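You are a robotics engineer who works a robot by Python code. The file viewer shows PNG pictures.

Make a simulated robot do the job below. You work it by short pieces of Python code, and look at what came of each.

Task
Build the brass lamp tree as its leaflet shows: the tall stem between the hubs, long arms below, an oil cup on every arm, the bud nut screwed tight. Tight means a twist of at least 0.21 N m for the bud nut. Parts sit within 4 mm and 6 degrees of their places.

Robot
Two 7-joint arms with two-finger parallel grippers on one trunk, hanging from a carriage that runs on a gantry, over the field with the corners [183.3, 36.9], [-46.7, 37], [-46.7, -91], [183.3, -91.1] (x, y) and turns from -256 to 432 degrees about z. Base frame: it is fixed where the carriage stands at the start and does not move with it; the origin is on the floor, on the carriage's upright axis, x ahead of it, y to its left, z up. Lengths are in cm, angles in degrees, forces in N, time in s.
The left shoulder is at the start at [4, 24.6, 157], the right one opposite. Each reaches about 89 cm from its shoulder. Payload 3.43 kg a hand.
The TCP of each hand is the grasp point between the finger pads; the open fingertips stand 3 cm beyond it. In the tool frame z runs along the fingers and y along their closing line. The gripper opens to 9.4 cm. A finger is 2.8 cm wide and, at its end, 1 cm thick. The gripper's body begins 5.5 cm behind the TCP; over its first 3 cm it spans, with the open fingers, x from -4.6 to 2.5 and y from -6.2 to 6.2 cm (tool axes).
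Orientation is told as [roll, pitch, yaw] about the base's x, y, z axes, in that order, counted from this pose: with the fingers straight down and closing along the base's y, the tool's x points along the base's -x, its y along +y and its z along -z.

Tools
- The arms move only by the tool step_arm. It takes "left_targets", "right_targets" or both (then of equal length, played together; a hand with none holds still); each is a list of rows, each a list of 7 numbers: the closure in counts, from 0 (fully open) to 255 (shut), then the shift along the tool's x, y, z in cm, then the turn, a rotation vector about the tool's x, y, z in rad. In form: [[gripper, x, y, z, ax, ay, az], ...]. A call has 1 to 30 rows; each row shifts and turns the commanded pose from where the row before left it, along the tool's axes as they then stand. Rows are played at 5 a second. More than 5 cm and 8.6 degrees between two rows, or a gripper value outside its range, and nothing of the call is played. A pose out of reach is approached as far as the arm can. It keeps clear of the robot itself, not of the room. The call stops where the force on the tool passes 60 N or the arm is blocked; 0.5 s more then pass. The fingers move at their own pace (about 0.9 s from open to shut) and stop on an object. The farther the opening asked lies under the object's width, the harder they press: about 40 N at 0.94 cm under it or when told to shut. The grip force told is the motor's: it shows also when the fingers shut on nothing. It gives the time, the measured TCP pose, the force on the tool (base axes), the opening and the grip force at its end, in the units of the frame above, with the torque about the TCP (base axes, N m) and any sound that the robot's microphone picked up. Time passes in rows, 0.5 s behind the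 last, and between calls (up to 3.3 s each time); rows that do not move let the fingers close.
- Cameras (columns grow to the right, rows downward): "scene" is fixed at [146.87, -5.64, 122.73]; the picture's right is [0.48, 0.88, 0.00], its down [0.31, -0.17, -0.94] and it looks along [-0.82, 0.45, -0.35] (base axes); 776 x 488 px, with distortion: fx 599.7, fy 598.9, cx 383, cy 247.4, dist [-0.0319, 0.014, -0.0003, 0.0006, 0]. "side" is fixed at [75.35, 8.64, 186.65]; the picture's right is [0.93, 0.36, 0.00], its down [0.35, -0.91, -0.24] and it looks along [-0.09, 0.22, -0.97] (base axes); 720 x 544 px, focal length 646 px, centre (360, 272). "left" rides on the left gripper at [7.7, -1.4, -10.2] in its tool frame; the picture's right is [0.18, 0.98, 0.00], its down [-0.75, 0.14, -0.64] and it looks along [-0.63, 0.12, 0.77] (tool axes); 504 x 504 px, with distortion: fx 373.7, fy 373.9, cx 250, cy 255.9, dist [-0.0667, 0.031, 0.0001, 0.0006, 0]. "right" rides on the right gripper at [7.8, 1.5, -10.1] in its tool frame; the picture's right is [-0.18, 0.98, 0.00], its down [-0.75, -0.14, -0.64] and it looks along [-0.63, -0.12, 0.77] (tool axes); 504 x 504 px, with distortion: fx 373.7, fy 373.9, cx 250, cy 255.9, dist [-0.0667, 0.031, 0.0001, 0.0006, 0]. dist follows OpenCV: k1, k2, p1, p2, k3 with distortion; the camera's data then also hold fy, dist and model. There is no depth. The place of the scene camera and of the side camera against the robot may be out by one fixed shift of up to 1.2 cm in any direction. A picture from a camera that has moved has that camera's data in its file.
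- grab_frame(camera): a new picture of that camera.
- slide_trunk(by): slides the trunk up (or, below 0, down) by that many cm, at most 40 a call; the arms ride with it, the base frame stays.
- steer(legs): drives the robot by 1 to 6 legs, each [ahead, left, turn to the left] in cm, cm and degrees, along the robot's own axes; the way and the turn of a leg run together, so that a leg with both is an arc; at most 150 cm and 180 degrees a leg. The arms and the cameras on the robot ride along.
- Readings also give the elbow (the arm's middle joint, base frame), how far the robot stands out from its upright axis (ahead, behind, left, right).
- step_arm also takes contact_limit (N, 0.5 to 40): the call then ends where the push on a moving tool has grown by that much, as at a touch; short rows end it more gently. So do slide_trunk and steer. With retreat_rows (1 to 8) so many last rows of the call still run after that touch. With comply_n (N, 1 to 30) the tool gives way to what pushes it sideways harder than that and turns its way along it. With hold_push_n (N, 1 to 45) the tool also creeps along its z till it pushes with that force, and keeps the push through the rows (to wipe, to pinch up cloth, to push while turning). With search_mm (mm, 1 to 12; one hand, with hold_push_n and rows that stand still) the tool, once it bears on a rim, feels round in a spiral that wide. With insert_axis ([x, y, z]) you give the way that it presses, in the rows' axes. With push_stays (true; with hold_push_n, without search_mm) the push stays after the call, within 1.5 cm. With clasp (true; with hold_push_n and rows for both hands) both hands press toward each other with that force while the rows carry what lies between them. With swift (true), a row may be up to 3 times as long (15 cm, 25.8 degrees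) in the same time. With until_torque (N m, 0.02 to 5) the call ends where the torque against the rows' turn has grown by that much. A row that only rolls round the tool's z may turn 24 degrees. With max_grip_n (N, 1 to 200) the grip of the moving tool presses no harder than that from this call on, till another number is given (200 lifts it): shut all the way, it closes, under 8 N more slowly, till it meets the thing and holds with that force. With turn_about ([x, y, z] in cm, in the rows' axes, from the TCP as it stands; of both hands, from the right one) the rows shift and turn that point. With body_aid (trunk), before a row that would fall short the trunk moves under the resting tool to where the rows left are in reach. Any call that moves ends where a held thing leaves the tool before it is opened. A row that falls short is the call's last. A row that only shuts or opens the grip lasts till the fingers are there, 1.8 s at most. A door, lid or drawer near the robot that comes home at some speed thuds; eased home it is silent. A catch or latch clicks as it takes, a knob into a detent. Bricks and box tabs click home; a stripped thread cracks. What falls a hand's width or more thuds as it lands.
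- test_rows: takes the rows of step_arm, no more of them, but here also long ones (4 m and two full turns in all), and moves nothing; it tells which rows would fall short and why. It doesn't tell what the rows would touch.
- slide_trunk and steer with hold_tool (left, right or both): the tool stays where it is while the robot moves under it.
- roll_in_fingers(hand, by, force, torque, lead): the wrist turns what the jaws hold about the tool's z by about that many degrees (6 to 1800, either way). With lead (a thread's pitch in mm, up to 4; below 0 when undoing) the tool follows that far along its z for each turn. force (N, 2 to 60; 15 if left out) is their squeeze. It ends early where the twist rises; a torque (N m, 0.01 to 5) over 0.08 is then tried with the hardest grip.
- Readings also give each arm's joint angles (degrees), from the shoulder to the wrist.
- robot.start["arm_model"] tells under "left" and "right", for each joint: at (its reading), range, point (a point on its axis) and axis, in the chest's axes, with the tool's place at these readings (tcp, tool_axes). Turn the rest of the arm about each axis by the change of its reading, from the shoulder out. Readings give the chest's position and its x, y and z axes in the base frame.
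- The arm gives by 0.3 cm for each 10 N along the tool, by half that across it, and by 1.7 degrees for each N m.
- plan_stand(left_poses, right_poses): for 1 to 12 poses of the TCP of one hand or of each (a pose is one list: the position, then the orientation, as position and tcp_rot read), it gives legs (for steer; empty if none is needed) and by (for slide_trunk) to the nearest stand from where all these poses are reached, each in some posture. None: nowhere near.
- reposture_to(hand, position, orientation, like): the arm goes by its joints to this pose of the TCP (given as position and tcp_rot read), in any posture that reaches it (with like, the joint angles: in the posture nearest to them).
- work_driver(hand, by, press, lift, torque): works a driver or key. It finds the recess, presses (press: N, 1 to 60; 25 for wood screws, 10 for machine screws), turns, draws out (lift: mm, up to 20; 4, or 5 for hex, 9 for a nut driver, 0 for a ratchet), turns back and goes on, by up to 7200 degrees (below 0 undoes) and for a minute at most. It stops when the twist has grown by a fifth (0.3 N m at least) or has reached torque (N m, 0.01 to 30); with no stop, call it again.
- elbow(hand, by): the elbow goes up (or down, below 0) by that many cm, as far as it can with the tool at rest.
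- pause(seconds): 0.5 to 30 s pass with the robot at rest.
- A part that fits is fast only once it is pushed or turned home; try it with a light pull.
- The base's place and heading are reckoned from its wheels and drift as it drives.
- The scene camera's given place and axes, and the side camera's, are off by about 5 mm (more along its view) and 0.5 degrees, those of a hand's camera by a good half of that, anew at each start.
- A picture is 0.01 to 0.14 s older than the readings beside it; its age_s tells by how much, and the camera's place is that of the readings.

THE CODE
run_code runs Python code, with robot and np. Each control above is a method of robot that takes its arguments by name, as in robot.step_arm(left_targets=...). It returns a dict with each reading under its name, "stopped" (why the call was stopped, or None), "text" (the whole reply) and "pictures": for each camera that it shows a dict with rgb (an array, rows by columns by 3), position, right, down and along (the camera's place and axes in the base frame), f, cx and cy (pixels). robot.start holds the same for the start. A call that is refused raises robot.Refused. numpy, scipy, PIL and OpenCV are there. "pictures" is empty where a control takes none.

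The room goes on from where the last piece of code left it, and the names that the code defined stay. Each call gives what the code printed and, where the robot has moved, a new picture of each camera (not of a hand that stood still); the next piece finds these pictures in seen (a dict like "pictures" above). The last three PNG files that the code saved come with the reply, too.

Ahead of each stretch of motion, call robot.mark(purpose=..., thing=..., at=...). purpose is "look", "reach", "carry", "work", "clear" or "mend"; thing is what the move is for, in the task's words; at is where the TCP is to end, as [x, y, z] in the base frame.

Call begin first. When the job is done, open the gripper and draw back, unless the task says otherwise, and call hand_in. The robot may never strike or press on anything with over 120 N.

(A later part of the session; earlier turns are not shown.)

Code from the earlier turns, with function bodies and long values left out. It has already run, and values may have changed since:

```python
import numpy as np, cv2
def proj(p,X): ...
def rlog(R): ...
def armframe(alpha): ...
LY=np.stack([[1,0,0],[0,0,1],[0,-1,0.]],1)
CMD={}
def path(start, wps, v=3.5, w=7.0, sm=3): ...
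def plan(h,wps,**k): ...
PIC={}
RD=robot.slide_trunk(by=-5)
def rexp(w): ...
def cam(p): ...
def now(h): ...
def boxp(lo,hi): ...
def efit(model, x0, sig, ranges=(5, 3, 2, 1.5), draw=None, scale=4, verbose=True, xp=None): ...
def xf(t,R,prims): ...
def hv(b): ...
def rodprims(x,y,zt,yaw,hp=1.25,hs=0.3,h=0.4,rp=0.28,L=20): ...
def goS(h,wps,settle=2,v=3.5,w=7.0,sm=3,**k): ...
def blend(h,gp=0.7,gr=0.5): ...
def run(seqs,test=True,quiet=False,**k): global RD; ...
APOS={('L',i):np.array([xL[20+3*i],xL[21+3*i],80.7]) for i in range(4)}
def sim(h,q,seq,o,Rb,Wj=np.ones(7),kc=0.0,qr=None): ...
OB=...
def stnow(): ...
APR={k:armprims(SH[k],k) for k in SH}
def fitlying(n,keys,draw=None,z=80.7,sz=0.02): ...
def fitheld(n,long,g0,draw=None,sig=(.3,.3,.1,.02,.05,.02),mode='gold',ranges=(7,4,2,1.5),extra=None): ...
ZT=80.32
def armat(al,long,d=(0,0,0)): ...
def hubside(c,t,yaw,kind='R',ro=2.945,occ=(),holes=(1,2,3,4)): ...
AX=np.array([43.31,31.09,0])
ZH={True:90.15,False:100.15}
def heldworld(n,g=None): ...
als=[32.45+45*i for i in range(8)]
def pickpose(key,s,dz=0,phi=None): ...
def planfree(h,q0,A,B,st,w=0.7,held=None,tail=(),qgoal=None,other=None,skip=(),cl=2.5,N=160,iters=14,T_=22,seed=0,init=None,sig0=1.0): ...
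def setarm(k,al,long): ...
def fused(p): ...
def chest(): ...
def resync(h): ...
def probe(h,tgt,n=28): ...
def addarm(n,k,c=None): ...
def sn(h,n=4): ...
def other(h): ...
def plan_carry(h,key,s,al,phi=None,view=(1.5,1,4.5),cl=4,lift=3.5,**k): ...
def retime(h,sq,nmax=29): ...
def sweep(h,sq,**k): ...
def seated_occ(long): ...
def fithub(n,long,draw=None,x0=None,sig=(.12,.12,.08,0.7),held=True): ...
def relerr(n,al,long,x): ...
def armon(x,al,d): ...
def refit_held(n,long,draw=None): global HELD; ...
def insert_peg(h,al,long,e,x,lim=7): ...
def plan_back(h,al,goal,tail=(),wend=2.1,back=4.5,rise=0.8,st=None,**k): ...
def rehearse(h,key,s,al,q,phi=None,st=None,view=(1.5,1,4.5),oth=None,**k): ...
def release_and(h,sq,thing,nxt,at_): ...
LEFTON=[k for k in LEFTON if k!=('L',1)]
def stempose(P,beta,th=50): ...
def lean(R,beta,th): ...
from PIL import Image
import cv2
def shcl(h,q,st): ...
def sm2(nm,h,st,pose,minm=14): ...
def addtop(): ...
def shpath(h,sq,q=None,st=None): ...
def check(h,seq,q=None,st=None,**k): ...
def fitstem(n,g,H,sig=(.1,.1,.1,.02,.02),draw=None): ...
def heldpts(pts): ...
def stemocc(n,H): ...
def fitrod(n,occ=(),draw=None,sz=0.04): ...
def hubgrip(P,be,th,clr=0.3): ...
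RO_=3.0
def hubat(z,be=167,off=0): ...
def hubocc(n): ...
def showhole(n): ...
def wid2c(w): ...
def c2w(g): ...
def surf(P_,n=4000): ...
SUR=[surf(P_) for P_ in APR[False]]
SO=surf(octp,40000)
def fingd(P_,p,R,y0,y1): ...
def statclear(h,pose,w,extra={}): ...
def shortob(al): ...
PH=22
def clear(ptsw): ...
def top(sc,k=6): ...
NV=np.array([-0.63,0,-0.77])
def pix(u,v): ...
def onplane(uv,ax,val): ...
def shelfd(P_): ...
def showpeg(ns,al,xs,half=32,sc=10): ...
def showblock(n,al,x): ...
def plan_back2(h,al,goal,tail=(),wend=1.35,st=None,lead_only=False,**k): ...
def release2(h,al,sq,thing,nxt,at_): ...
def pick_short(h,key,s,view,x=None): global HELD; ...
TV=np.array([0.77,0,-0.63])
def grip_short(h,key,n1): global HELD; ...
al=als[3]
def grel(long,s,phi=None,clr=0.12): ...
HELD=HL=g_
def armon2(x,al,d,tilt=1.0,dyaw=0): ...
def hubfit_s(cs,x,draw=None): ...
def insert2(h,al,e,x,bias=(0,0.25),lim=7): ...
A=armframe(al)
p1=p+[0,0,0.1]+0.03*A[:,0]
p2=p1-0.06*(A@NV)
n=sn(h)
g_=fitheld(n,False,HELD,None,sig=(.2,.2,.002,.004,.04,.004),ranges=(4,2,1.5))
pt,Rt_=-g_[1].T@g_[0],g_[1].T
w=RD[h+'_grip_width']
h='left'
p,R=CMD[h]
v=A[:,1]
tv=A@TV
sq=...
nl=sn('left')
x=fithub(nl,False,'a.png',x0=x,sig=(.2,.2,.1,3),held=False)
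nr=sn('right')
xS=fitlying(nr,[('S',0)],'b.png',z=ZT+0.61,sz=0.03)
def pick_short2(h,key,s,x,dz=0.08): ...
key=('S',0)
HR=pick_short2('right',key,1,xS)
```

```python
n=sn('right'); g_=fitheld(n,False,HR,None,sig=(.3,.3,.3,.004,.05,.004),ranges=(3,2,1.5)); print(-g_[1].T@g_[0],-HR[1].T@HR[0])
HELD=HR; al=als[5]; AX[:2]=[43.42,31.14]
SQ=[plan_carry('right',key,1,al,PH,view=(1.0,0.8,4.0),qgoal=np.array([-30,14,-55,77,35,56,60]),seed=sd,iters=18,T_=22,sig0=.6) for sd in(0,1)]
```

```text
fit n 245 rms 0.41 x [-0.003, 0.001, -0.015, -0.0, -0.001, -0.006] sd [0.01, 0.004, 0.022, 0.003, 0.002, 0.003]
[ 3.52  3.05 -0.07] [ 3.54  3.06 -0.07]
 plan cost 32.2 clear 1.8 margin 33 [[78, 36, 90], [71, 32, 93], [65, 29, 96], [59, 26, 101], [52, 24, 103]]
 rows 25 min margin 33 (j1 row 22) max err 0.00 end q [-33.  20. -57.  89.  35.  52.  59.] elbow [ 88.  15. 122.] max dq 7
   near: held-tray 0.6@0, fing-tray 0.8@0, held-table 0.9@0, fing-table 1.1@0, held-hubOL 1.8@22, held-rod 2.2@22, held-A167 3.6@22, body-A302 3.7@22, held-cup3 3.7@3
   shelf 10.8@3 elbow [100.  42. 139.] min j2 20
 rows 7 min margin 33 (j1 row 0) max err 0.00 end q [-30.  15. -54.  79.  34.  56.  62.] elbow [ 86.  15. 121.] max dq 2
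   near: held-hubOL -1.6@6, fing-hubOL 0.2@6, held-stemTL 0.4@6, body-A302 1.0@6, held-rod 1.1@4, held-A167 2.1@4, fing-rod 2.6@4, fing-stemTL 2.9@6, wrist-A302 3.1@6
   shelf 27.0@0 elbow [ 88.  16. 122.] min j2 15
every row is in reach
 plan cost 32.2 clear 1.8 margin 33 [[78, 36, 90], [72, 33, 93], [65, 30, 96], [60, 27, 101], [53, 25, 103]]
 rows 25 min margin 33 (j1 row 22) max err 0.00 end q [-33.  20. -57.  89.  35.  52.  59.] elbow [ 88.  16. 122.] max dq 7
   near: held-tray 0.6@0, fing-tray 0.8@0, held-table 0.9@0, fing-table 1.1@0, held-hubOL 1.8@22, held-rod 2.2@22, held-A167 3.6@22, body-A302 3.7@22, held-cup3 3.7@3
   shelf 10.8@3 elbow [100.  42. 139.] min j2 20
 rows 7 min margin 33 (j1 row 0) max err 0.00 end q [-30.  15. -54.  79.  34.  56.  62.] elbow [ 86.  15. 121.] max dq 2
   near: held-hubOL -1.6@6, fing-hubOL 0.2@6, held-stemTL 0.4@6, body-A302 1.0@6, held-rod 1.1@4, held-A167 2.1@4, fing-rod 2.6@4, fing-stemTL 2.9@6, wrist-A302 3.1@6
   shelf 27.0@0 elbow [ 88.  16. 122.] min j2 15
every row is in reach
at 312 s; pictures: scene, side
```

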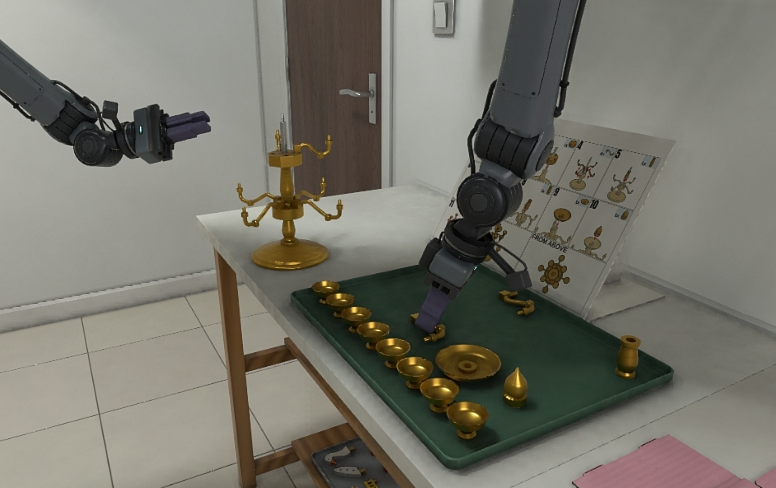

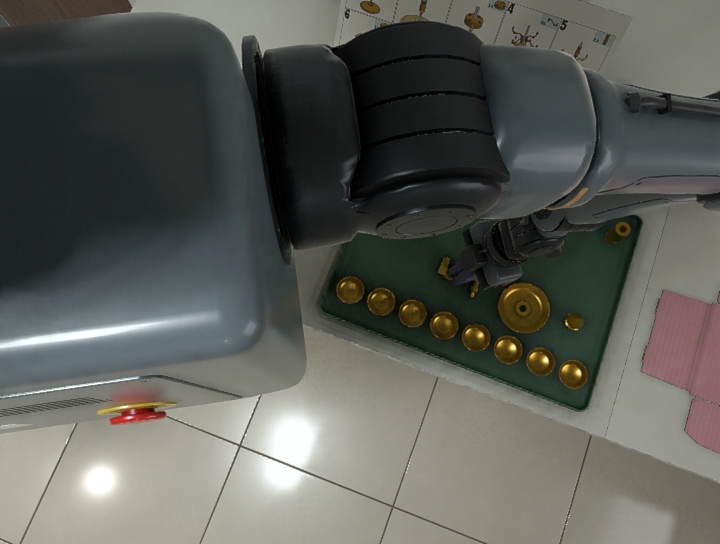

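```python
robot.mark(purpose='carry',thing='short arm',at=armat(al,False)[0].tolist())
r=run({'right':SQ[0]}); n=sn('right'); nl=sn('left'); LEFTON.remove(key); OB.pop('S0',None)
g_=fitheld(n,False,HR,'b.png',sig=(.1,.1,.02,.004,.02,.004),ranges=(3,1.5)); print(g_[0]-HR[0],np.degrees(rlog(HR[1].T@g_[1])))
```

```text
t 317.5 chest z 150.82 
  ! stops so far: 1
  right [ 45.8   23.65 104.13] err [ 0.08 -0.07  0.1 ] [0.09 0.23 0.34] F [0.04, -0.17, -0.69] T [-0.01, -0.05, 0.02] w 0.58 40.3 
    q [-33.7, 20.2, -56.5, 89.8, 33.1, 52.1, 57.6] elb [88.63, 15.18, 122.55]
fit n 275 rms 0.37 x [0.029, -0.009, -0.008, 0.002, -0.011, -0.01] sd [0.006, 0.004, 0.014, 0.003, 0.002, 0.002]
[ 0.04 -0.04 -0.04] [ 0.11 -0.65 -0.57]
at 318 s; pictures: scene, right, side, b.png
```

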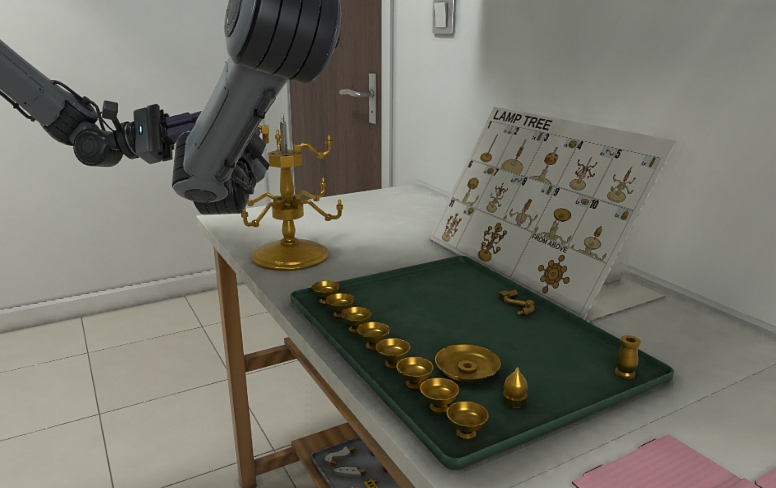

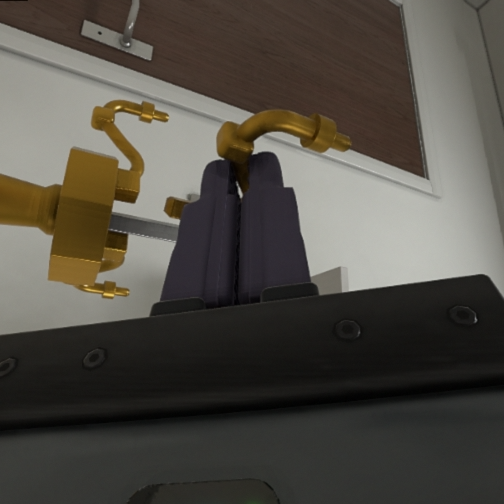

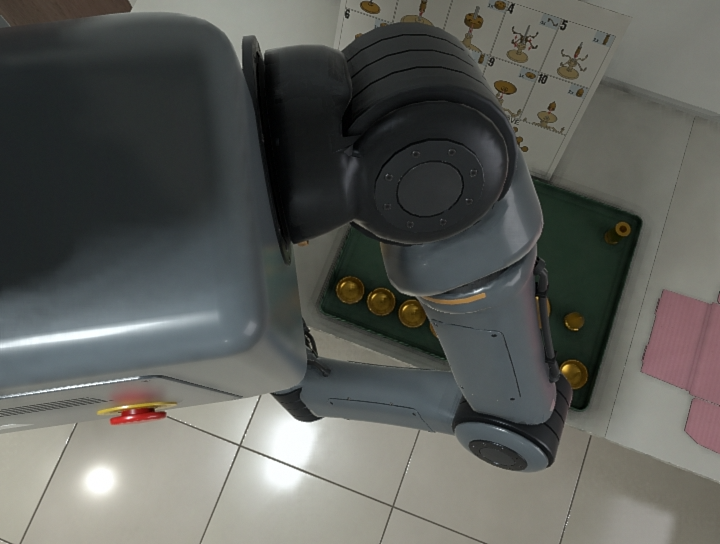

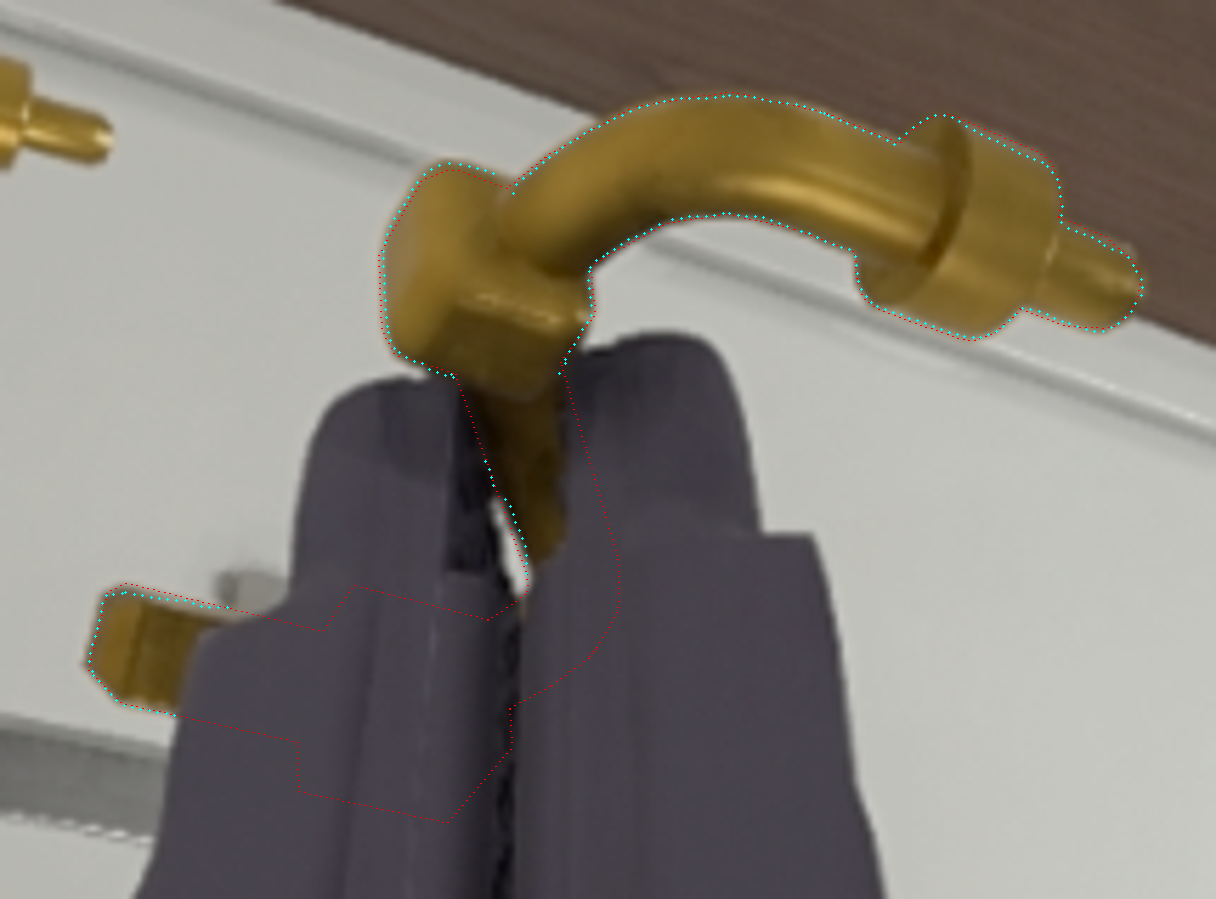

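```python
HELD=HR=(0.5*(HR[0]+g_[0]),HR[1]@rexp(0.5*rlog(HR[1].T@g_[1])))
def hubmodel(c,t,yaw,occ):
    o=hubside(c,t,yaw,'O',RO_,occ=occ); out=[(o[0][0],o[0][1],'gold',list(o[0][3]))]
    if c['position'][2]>t[2]+1.5: out+=[(a,b,'dark',d) for a,b,_,d in o[1:]]
    return out
def handocc(h,n):
    t,R=fused(PIC[n]); w=RD[h+'_grip_width']/2
    return xf(t,R,[boxp((-1.5,-w-1.1,-0.5),(1.5,w+1.1,3.05)),boxp((-1.5,-w-1.7,-5.5),(1.5,w+1.7,0)),boxp((-2.6,-6.3,-11),(2.6,6.3,-5.4))])
def twocam(n,n2,al,yaw=32.6,draw=None,h='right',parts=(0,1)):
    c1,c2=cam(n),cam(n2); t,R=heldworld(n); H0=np.array([*AX[:2],ZH[False]]); so=seated_occ(False); ho=handocc(h,n); arm=xf(t,R,APR[False])
    def m(x):
        o=hubmodel(c1,H0+x[:3],x[9],so+arm)
        sh=x[3:6]; t2=t+x[6:9]+sh-x[:3]
        o+=hubmodel(c2,H0+sh,x[9],so+ho+arm)
        o+=[(c2,xf(t2,R,[APR[False][i] for i in parts]),'gold',[q+sh-x[:3] for q in ho+arm[2:]])]
        return o
    x=efit(m,[0,0,0,0.15,0.15,0,0,0,0,yaw],[.25,.25,.1,.25,.25,.1,.12,.12,.06,0.7],ranges=(5,3,2,1.5),draw=draw)
    A=armframe(al+x[9]-32.45); e=A.T@(t+x[6:9]+R@[0,0,-1.78]-(H0+x[:3]+2.2*A[:,0])); print('e',e,'rot',np.degrees(rlog(A.T@R)))
    return e,np.r_[H0+x[:3],x[9]],x
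e,x,xx=twocam(n,nl,al,draw='a.png'); Image.fromarray(PIC[nl]['rgb']).resize((1008,1008),Image.LANCZOS).save('c.png')
```

```text
fit n 293 rms 0.25 x [-0.077, 0.399, 0.105, 0.356, 0.41, -0.029, -0.14, 0.195, 0.046, 31.977] sd [0.015, 0.035, 0.004, 0.042, 0.067, 0.024, 0.053, 0.087, 0.024, 0.412]
e [1.3  0.89 2.24] rot [-0.18 -0.28  0.52]
at 318 s; pictures: a.png, c.png
```

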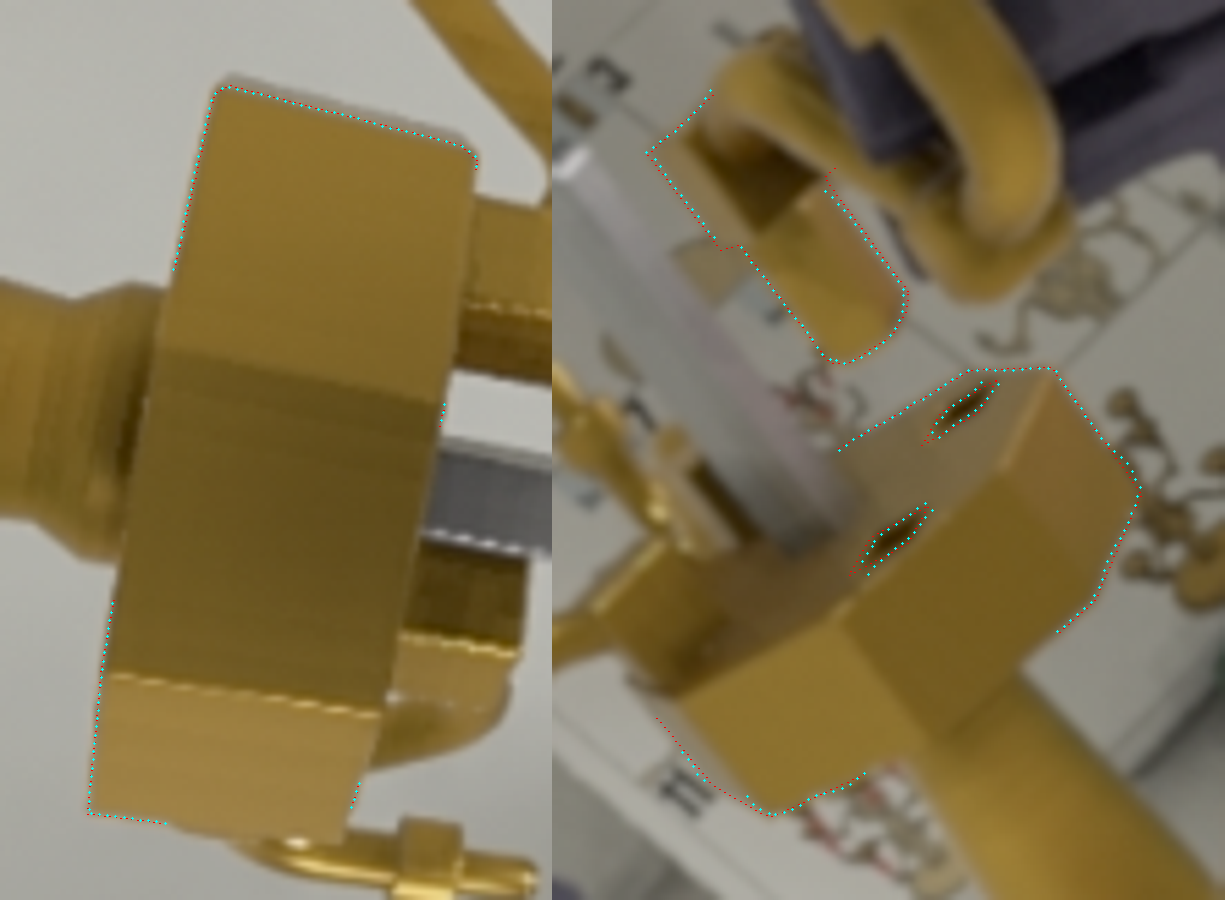

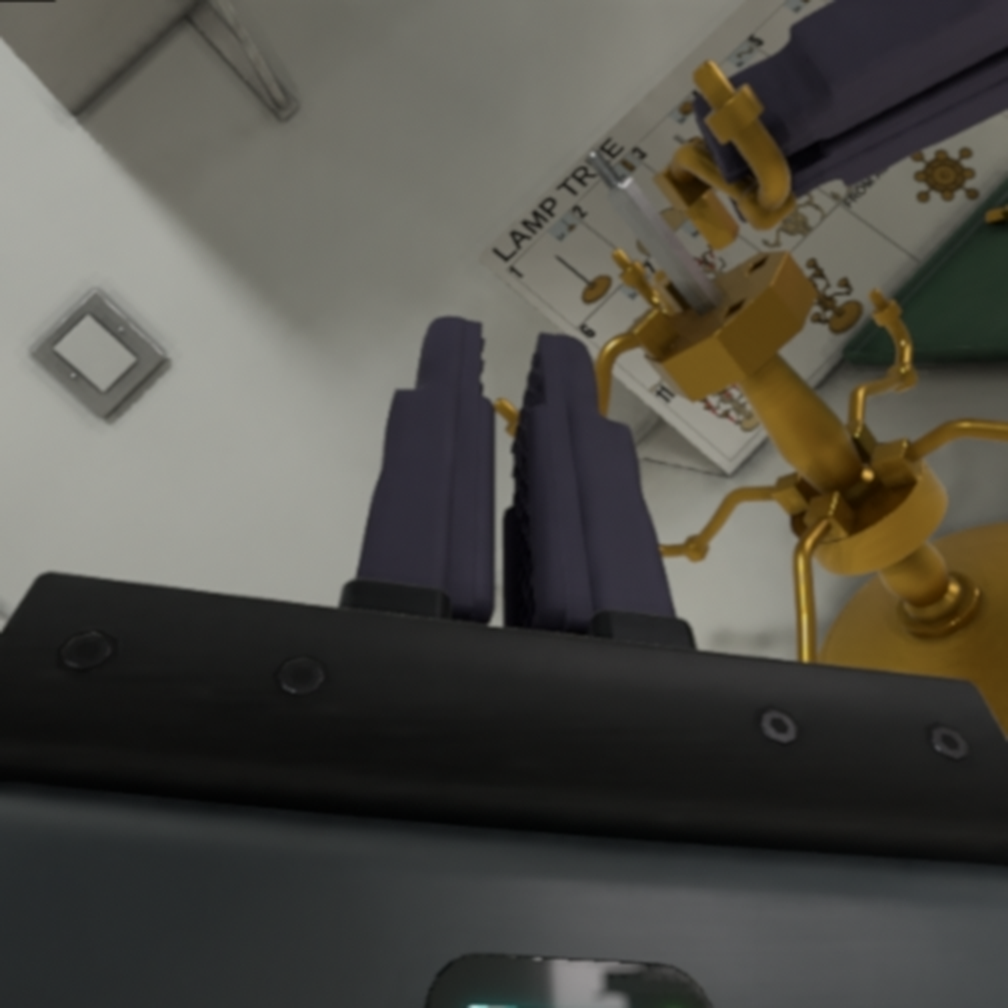

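```python
def hubmodel(c,t,yaw,occ):
    o=hubside(c,t,yaw,'O',RO_,occ=occ); oc=list(o[0][3]); rr=RO_/np.cos(np.pi/8)
    if c['position'][2]>t[2]+1.5: return [(o[0][0],o[0][1],'gold',oc)]+[(a,b,'dark',d) for a,b,_,d in o[1:]]
    out=[(o[0][0],o[0][1],'any',[q for q in oc if q[:,2].max()<t[2]-1] if c['position'][2]<t[2]-2.5 else [q for q in oc if q[:,2].min()>t[2]+0.2 and np.linalg.norm(q.mean(0)-c['position'])<np.linalg.norm(t-c['position'])-2])]
    az=np.degrees(np.arctan2(*(c['position']-t)[1::-1])); k=round((az-32.45)/45)
    out.append((c,[np.array([t+rr*hv(yaw+45*k+s*22.5)+[0,0,z] for s in(-1,1) for z in(0,-2)])],'any',()))
    return out
e,x,xx=twocam(n,nl,al,draw='a.png')
```

```text
fit n 574 rms 0.28 x [-0.029, 0.132, 0.104, 0.358, 0.412, -0.032, -0.019, 0.068, 0.022, 32.776] sd [0.009, 0.018, 0.002, 0.038, 0.063, 0.023, 0.05, 0.086, 0.023, 0.091]
e [1.16 0.89 2.22] rot [-0.19 -0.28 -0.27]
at 318 s; pictures: a.png
```

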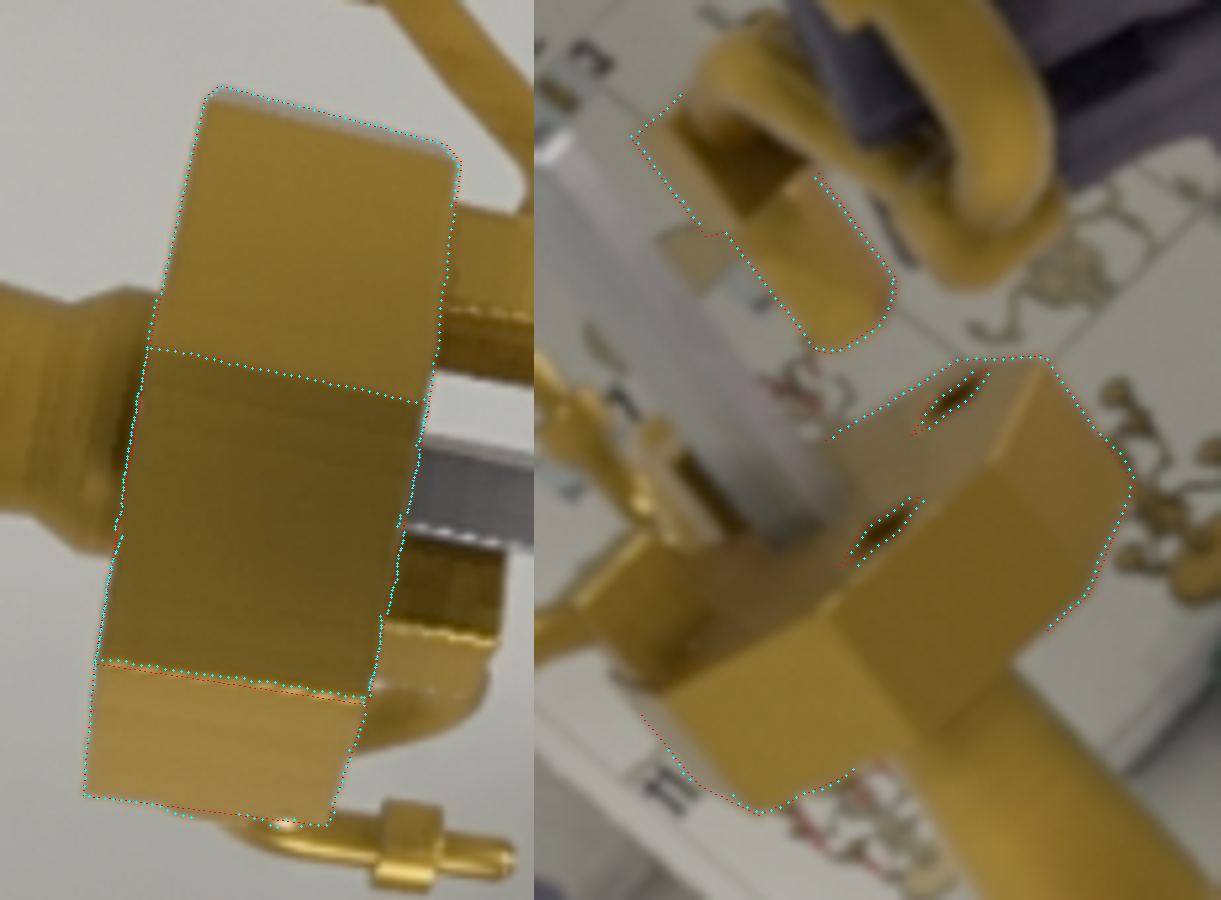

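```python
h='right'; resync(h); xc=x-np.r_[xx[6:9],0]
goS(h,[armon2(xc,al,(0.2,0.15,2.9),0.5),armon2(xc,al,(0,0,2.2),0.5)+(255,0.6)],v=1.5); n=sn(h); nl=sn('left')
e,x,xx=twocam(n,nl,al,draw='a.png'); print(-np.degrees(np.arctan2(*(cam(n)['position']-x[:3])[1::-1])))
```

```text
t 319.0 chest z 150.82 
  ! stops so far: 1
  right [ 45.27  25.05 102.31] err [0.08 0.09 0.02] [-0.35  0.1  -0.22] F [0.09, -0.36, -0.55] T [-0.03, 0.0, 0.02] w 0.58 39.8 
    q [-31.6, 18.4, -54.8, 85.6, 32.1, 53.2, 59.1] elb [87.01, 15.99, 121.96]
fit n 472 rms 0.31 x [-0.049, 0.17, 0.159, 0.371, 0.451, -0.044, -0.034, 0.146, 0.03, 32.636] sd [0.008, 0.017, 0.003, 0.045, 0.088, 0.036, 0.048, 0.09, 0.031, 0.096]
e [-0.15  0.07  0.37] rot [-0.02  0.14 -0.08]
68.76940249480958
at 319 s; pictures: scene, right, side, a.png
```

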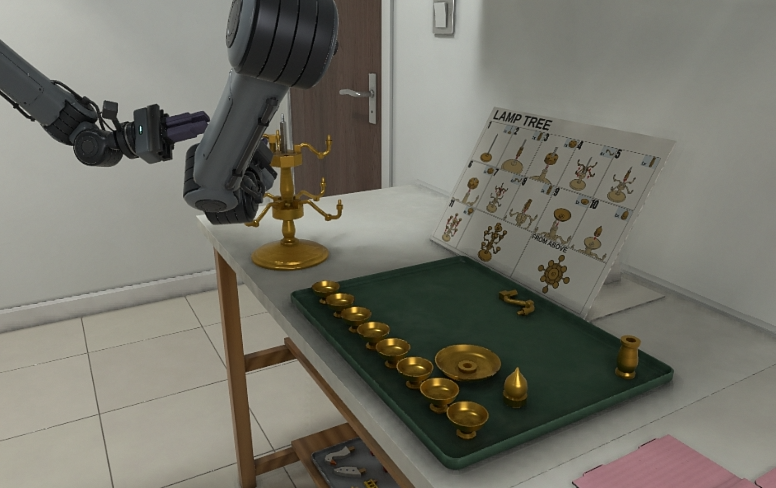

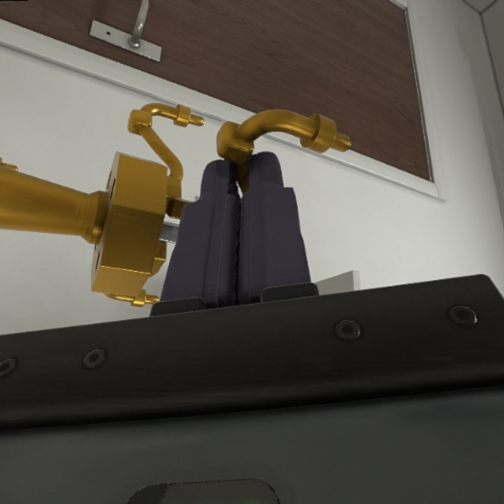

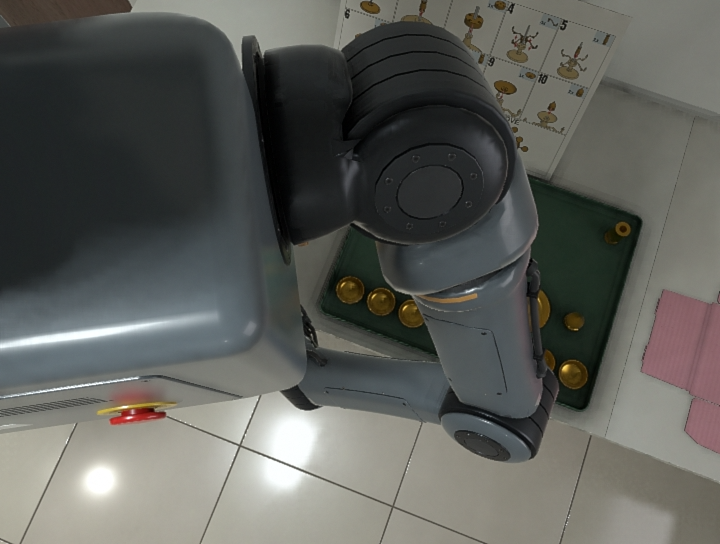

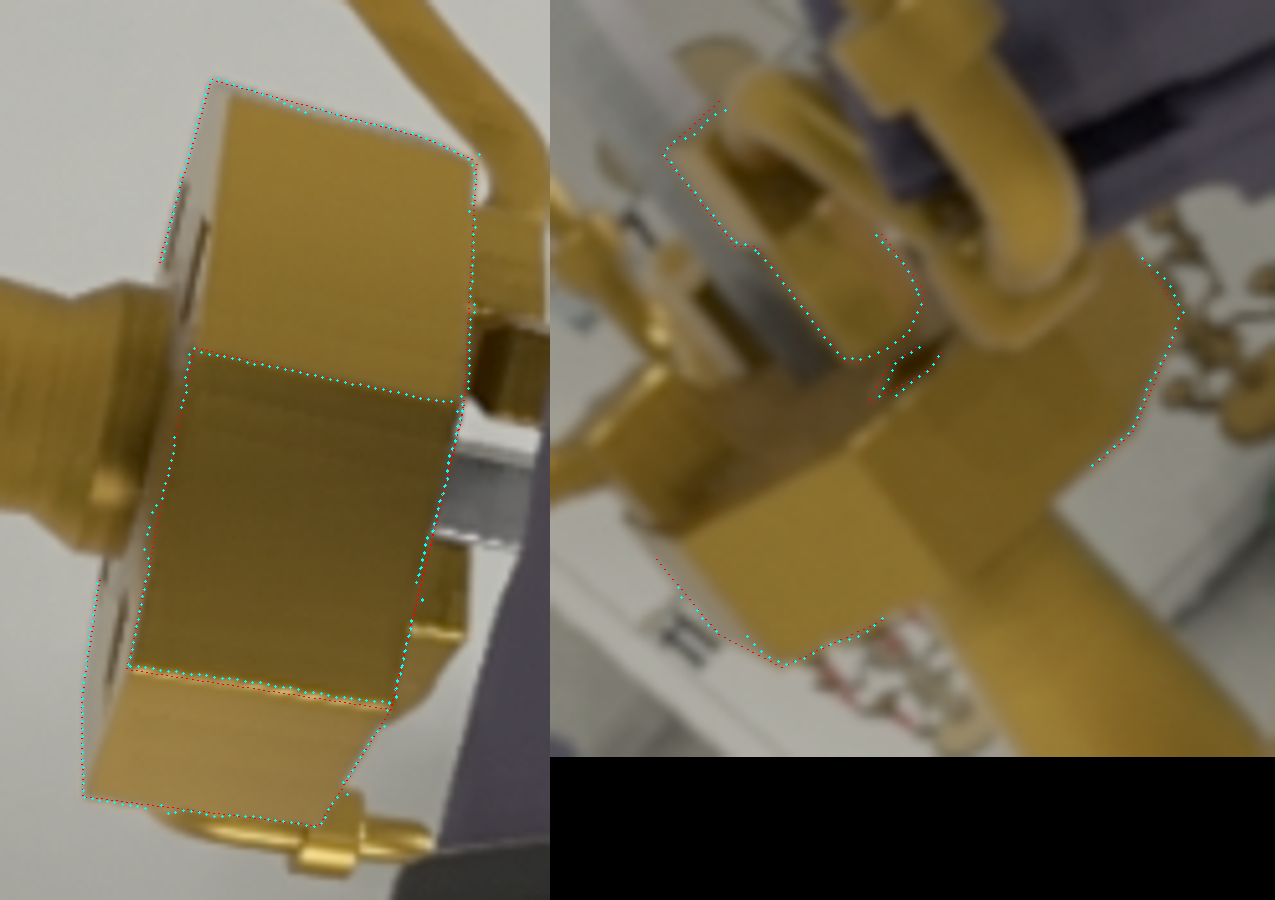

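```python
def scenecheck(n,x,half=30,sc=14,dh=np.zeros(3)):
    ns=sn('scene'); cs=cam(ns); t,R=heldworld(n); t=t+dh; rt=cs['right']
    y=efit(lambda y:[(cs,rodprims(*(x[:2]+y[0]*rt[:2]),107.05+y[1],32.45,L=6.5),'any',())],[0,0],[.5,.3],ranges=(3,2,1.5))
    off=y[0]*rt+[0,0,-0.1]; uv0=proj(cs,x[:3]+[0,0,2]).round().astype(int)-half
    im=cv2.resize(PIC[ns]['rgb'][uv0[1]:uv0[1]+2*half,uv0[0]:uv0[0]+2*half],None,fx=sc,fy=sc,interpolation=cv2.INTER_CUBIC); im=(255*(im/255.)**0.7).astype(np.uint8); im2=im.copy()
    for P_,col in [(q,(255,0,0)) for q in xf(t+off,R,APR[False][:2]+APR[False][15:])]+[(q,(0,255,0)) for q in hubside(cs,x[:3]+off,x[3],'O',RO_)[0][1]+rodprims(*(x[:2]+off[:2]),107.05+off[2],32.45,L=7)]:
        uv=((proj(cs,P_)-uv0+0.5)*sc).astype(np.int32); cv2.polylines(im2,[cv2.convexHull(uv)],True,col,1)
    Image.fromarray(np.hstack([im,im2])).save('a.png')
scenecheck(n,x)
```

```text
fit n 54 rms 0.30 x [-0.187, -0.16] sd [0.02, 0.054]
at 319 s; pictures: a.png
```

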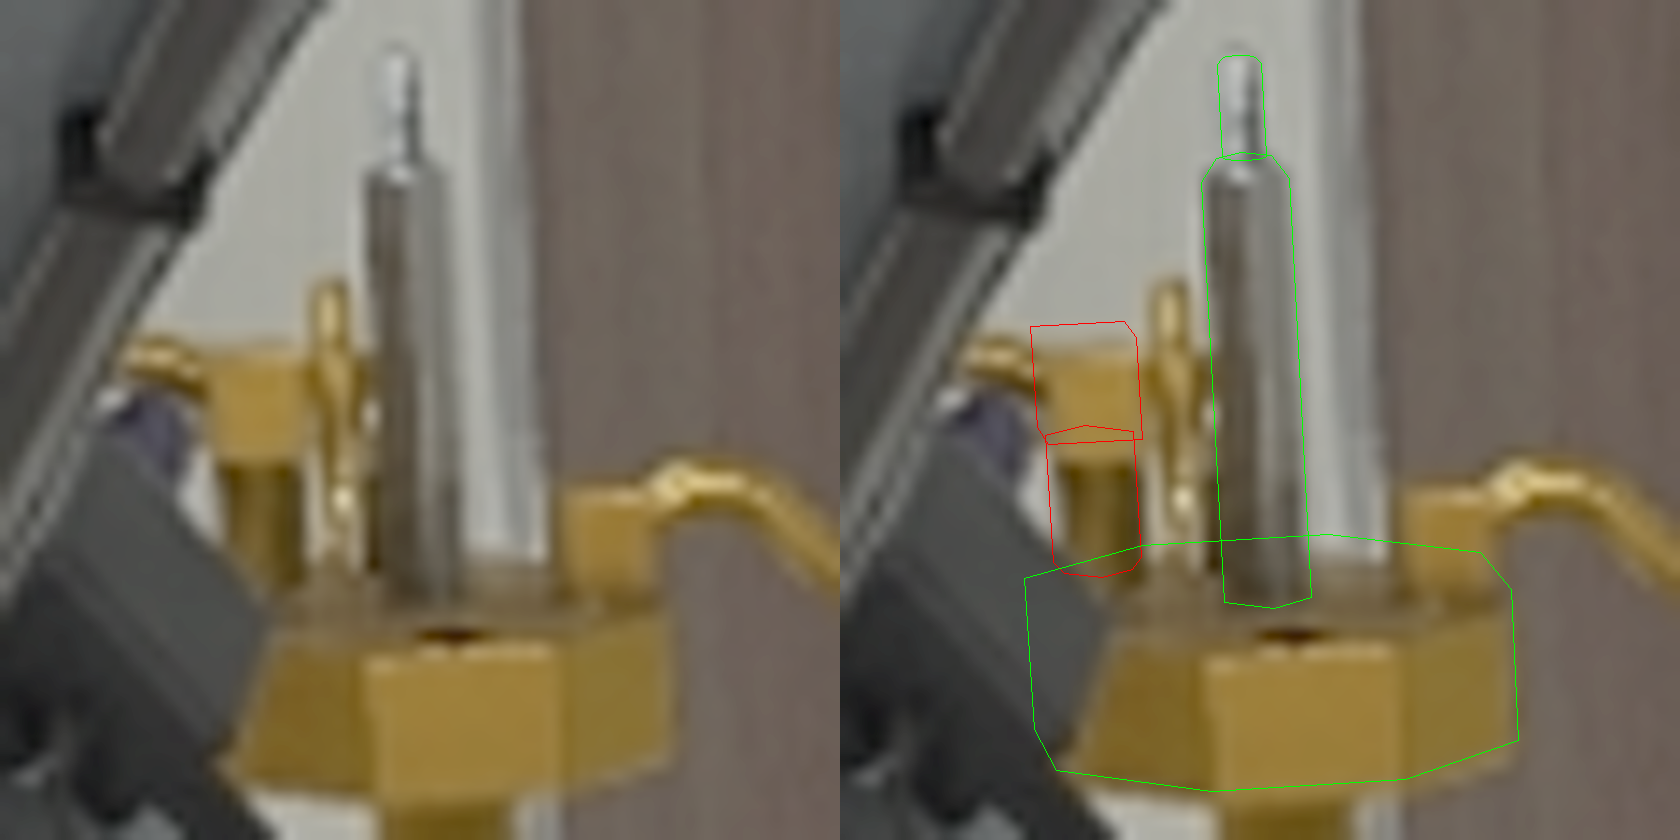

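```python
def insert3(h,al,e,x,lim=7):
    blend(h,1,0); p,R=CMD[h]; d=armframe(al+x[3]-32.45)@np.array([-e[0],-e[1],0]); z0=e[2]
    return goS(h,[(p+d,R,255,0.08),(p+d-[0,0,z0+0.3],R,255,0.14),(p+d-[0,0,z0+1.3],R,255,0.3),(p+d-[0,0,z0+1.93],R,255,0.15)],sm=1,contact_limit=lim,settle=2)
r=insert3('right',al,e,x); n=sn('right'); nl=sn('left')
t,R=heldworld(n); A=armframe(al); print('tip',A.T@(t+xx[6:9]+R@[0,0,-1.78]-(x[:3]+2.2*A[:,0])),np.degrees(rlog(A.T@R)))
g_=fitheld(n,False,HR,None,sig=(.1,.1,.02,.02,.04,.02),ranges=(3,1.5)); print(g_[0]-HR[0],np.degrees(rlog(HR[1].T@g_[1])))
scenecheck(n,x,dh=xx[6:9])
```

```text
t 322.6 chest z 150.82 
  ! stops so far: 1
  right [ 45.18  24.93 100.13] err [0.01 0.02 0.12] [ 0.37  0.42 -0.08] F [0.68, -2.1, 5.21] T [0.17, 0.09, 0.02] w 0.58 40.1 
    q [-30.4, 15.5, -53.2, 79.3, 31.5, 57.1, 60.3] elb [85.33, 15.13, 121.03]
tip [-0.03  0.   -1.75] [-0.5   0.59  0.13]
fit n 248 rms 0.37 x [-0.003, -0.005, 0.004, 0.005, -0.015, -0.03] sd [0.007, 0.004, 0.014, 0.004, 0.003, 0.004]
[-0.02 -0.05 -0.08] [ 0.31 -0.85 -1.74]
fit n 55 rms 0.31 x [-0.186, -0.154] sd [0.02, 0.055]
at 323 s; pictures: scene, right, side, a.png
```

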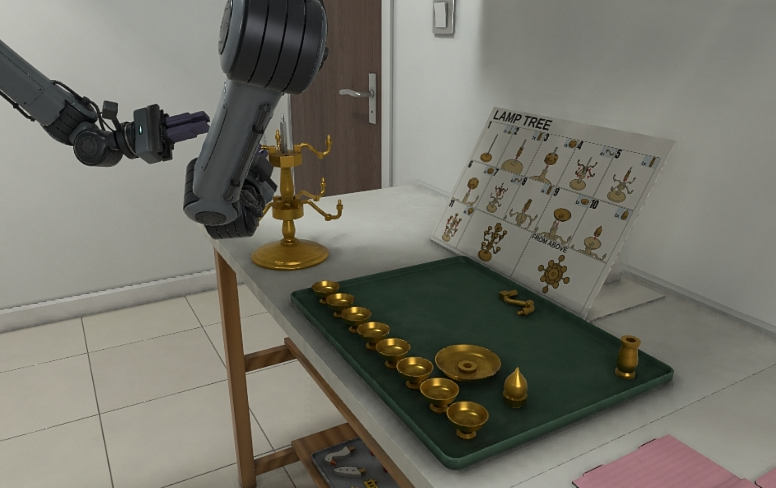

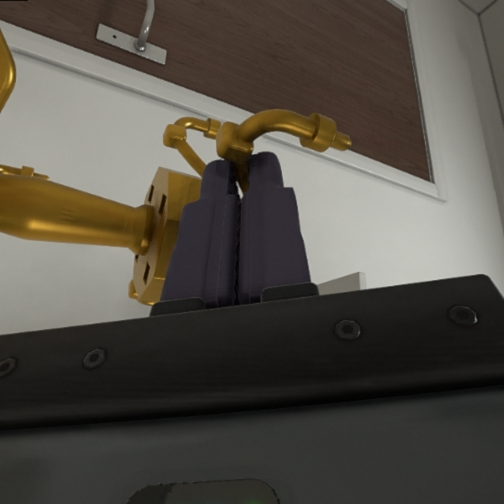

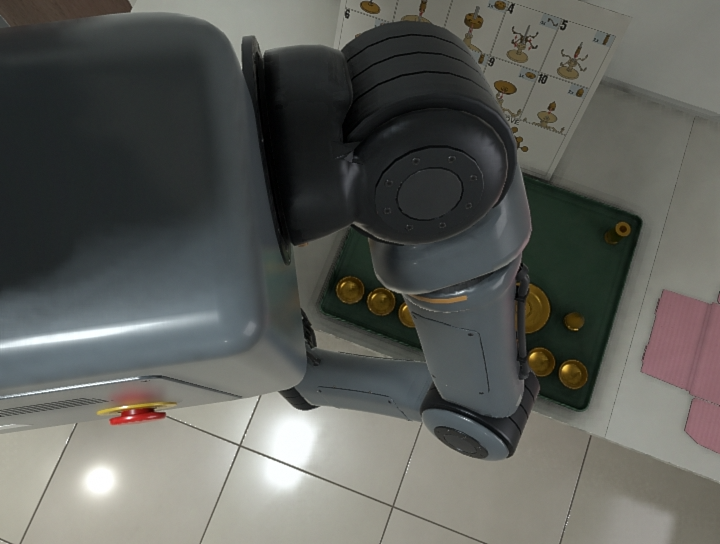

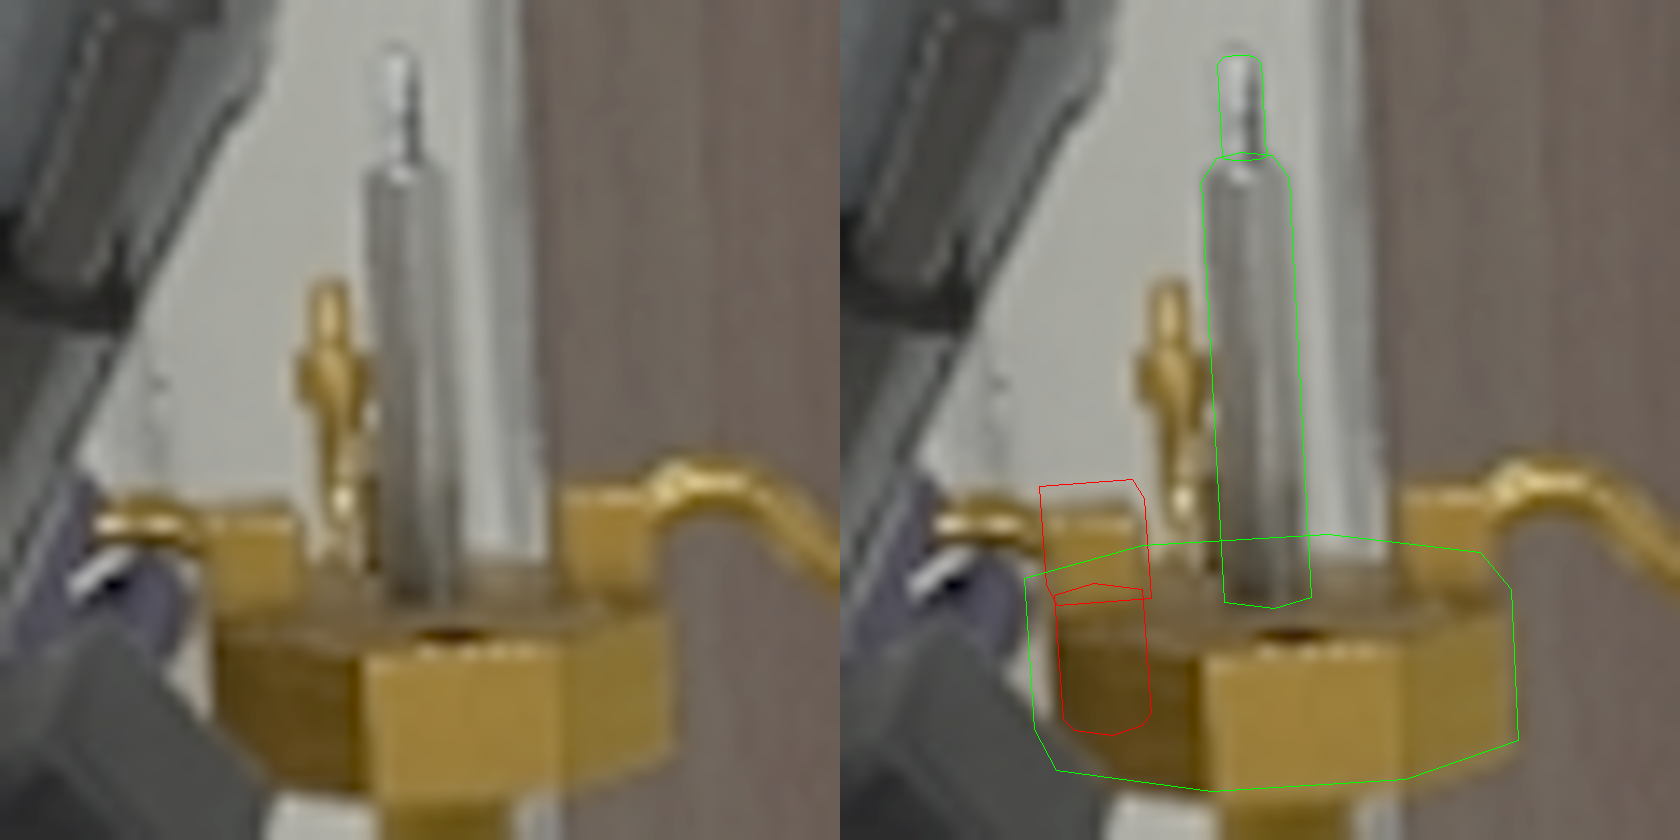

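```python
setarm(('S',0),al,False)
def plan_back3(h,al,goal,unload,tail=(),wend=1.35,**k):
    p,R=CMD[h]; A=armframe(al); v=A[:,1]; st=stnow(); o,Rb=chest(); p1=p+unload; p2=p1-0.06*(A@NV)
    op=[(p1,R,255),(p1,R,wid2c(0.98)),(p1,R,wid2c(0.98)),(p2,R,wid2c(0.98))]
    lead=[(p2+1.7*v+0.3*(A@TV),R,None,0.8),(p2+5*v+0.8*A[:,0]+[0,0,1.4],R,None,2.2)]; q=sim(h,RD[h+'_joint angles'],path((p2,R,0),lead),o,Rb)[-1][0]
    w_=planfree(h,q,lead[-1][:2],goal,st,w=1.4,tail=tail,other=other(h),**k)
    sq=path((p2,R,wid2c(0.98)),lead+w_); old=CMD[h]; CMD[h]=(p2,R); sq=retime(h,sq); CMD[h]=old
    sq=[a[:2]+(wid2c(0.98) if i<8 else wid2c(wend),) for i,a in enumerate(sq)]
    q=check(h,sq,skip=('A%d'%round(al),)); return op,sq,q
def release3(h,op,sq,thing,nxt,at_):
    robot.mark(purpose='clear',thing=thing,at=sq[4][0].tolist())
    run({h:op},quiet=True); print('opened to',RD[h+'_grip_width'],RD[h+'_ft_force']); CMD[h]=op[-1][:2]
    robot.mark(purpose='reach',thing=nxt,at=np.array(at_).tolist())
    return run({h:sq+sq[-1:]*max(1,min(2,30-len(sq)))})
key=('S',3); h='right'; SB=[]
for sd in(0,1):
    SB.append(plan_back3(h,al,pickpose(key,1,4,PH),np.array([0.01,-0.03,0.15]),tail=[pickpose(key,1,0,PH)],cl=4,iters=18,T_=24,sig0=.6,seed=sd))
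    rehearse(h,key,1,als[7],SB[-1][2],phi=PH,view=(1.0,0.8,4.0),cl=4,iters=18,T_=24,sig0=.7,seed=sd)
```

```text
plan cost 33.8 clear 3.0 margin 31 [[54, 27, 99], [60, 33, 96], [66, 38, 93], [70, 43, 91], [75, 48, 89], [81, 54, 88]]
 rows 24 min margin 32 (j1 row 4) max err 0.00 end q [ 29.  69. -88.  74. -33.  17.  -6.] elbow [ 96.  47. 138.] max dq 6
   near: fing-hubOL 0.3@0, body-A302 1.3@0, fing-rod 2.7@0, fing-stemTL 3.0@0, fing-A302 3.2@1, fing-S3 3.3@23, wrist-A302 3.4@0, fing-A167 3.9@0, body-leaf 4.0@23
   shelf 5.8@23 elbow [ 96.  47. 138.] min j2 16
 rows 8 min margin 50 (j5 row 0) max err 0.00 end q [ 29.  68. -88.  73. -33.  18.  -6.] elbow [ 95.  47. 137.] max dq 4
   near: fing-tray 1.4@4, fing-table 1.7@4, body-leaf 2.6@4, cam-leaf 3.2@4, fing-leaf 3.4@4
   shelf 5.8@1 elbow [ 96.  47. 138.] min j2 64
 plan cost 27.1 clear 1.8 margin 23 [[79, 51, 90], [74, 46, 93], [70, 42, 96], [65, 40, 100], [59, 37, 102], [53, 34, 104]]
 rows 18 min margin 23 (j5 row 15) max err 0.00 end q [  38.   26. -103.   59.  -58.   81.   32.] elbow [ 74.  48. 125.] max dq 7
   near: held-hubOL -1.6@17, fing-hubOL 0.2@17, held-stemTL 0.4@17, body-A32 0.8@17, held-rod 1.0@17, held-A77 1.9@17, held-A257 1.9@17, fing-rod 2.6@17, fing-A77 2.8@17
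   shelf 5.9@0 elbow [ 95.  47. 137.] min j2 26
 plan cost 33.8 clear 3.0 margin 31 [[54, 27, 99], [60, 33, 96], [66, 38, 93], [71, 43, 91], [76, 48, 89], [81, 54, 88]]
 rows 24 min margin 32 (j1 row 4) max err 0.00 end q [ 29.  69. -89.  74. -33.  17.  -6.] elbow [ 95.  47. 138.] max dq 6
   near: fing-hubOL 0.3@0, body-A302 1.3@0, fing-rod 2.7@0, fing-stemTL 3.0@0, fing-A302 3.2@1, fing-S3 3.3@21, wrist-A302 3.4@0, fing-A167 3.9@0, body-leaf 4.0@23
   shelf 5.8@23 elbow [ 95.  47. 138.] min j2 16
 rows 8 min margin 50 (j5 row 0) max err 0.00 end q [ 29.  68. -89.  73. -33.  18.  -6.] elbow [ 95.  47. 137.] max dq 4
   near: fing-tray 1.4@4, fing-table 1.7@4, body-leaf 2.6@4, cam-leaf 3.2@4, fing-leaf 3.4@4
   shelf 5.8@1 elbow [ 95.  47. 138.] min j2 64
 plan cost 26.7 clear 1.8 margin 23 [[79, 51, 89], [74, 46, 92], [69, 42, 96], [64, 39, 99], [59, 36, 102], [52, 34, 104]]
 rows 18 min margin 23 (j5 row 15) max err 0.00 end q [  38.   26. -103.   59.  -58.   81.   32.] elbow [ 74.  48. 125.] max dq 6
   near: held-hubOL -1.6@17, fing-hubOL 0.2@17, held-stemTL 0.4@17, body-A32 0.8@17, held-rod 1.0@17, held-A77 1.9@17, held-A257 1.9@17, fing-rod 2.6@17, fing-A77 2.8@17
   shelf 5.9@0 elbow [ 95.  47. 137.] min j2 26
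at 323 s; pictures: none, as the robot has not moved
```

```python
op,sq,q=SB[0]; r=release3(h,op,sq,'short arm','short arm',pickpose(key,1,0,PH)[0]); nr=sn('right'); nl=sn('left')
if not r['stopped']:
    xS=fitlying(nr,[key],'b.png',z=ZT+0.61,sz=0.03); print(APOS[key])
    x_=fithub(nl,False,'a.png',x0=[43.7,31.5,100.07,32.6],sig=(.2,.2,.1,3),held=False)
```

```text
opened to 0.96 [-0.5, -1.0, 0.6]
t 328.9 chest z 150.84 
  ! stops so far: 1
  right [83.19 54.71 87.51] err [ 0.26 -0.2  -0.24] [-0.44 -0.1  -0.22] F [0.59, 0.21, -0.07] T [-0.05, 0.03, 0.0] w 1.27 0.1 
    q [28.4, 68.5, -87.6, 73.1, -33.6, 17.6, -6.5] elb [95.18, 46.56, 137.51]
fit n 361 rms 0.34 x [79.54, 54.79, 0.146, 80.923] sd [0.01, 0.008, 0.081, 0.014]
[79.4  54.86 80.93]
fit n 39 rms 0.27 x [43.736, 31.152, 100.138, 25.387] sd [0.044, 0.103, 0.037, 0.862]
at 329 s; pictures: scene, right, side, b.png, a.png
```

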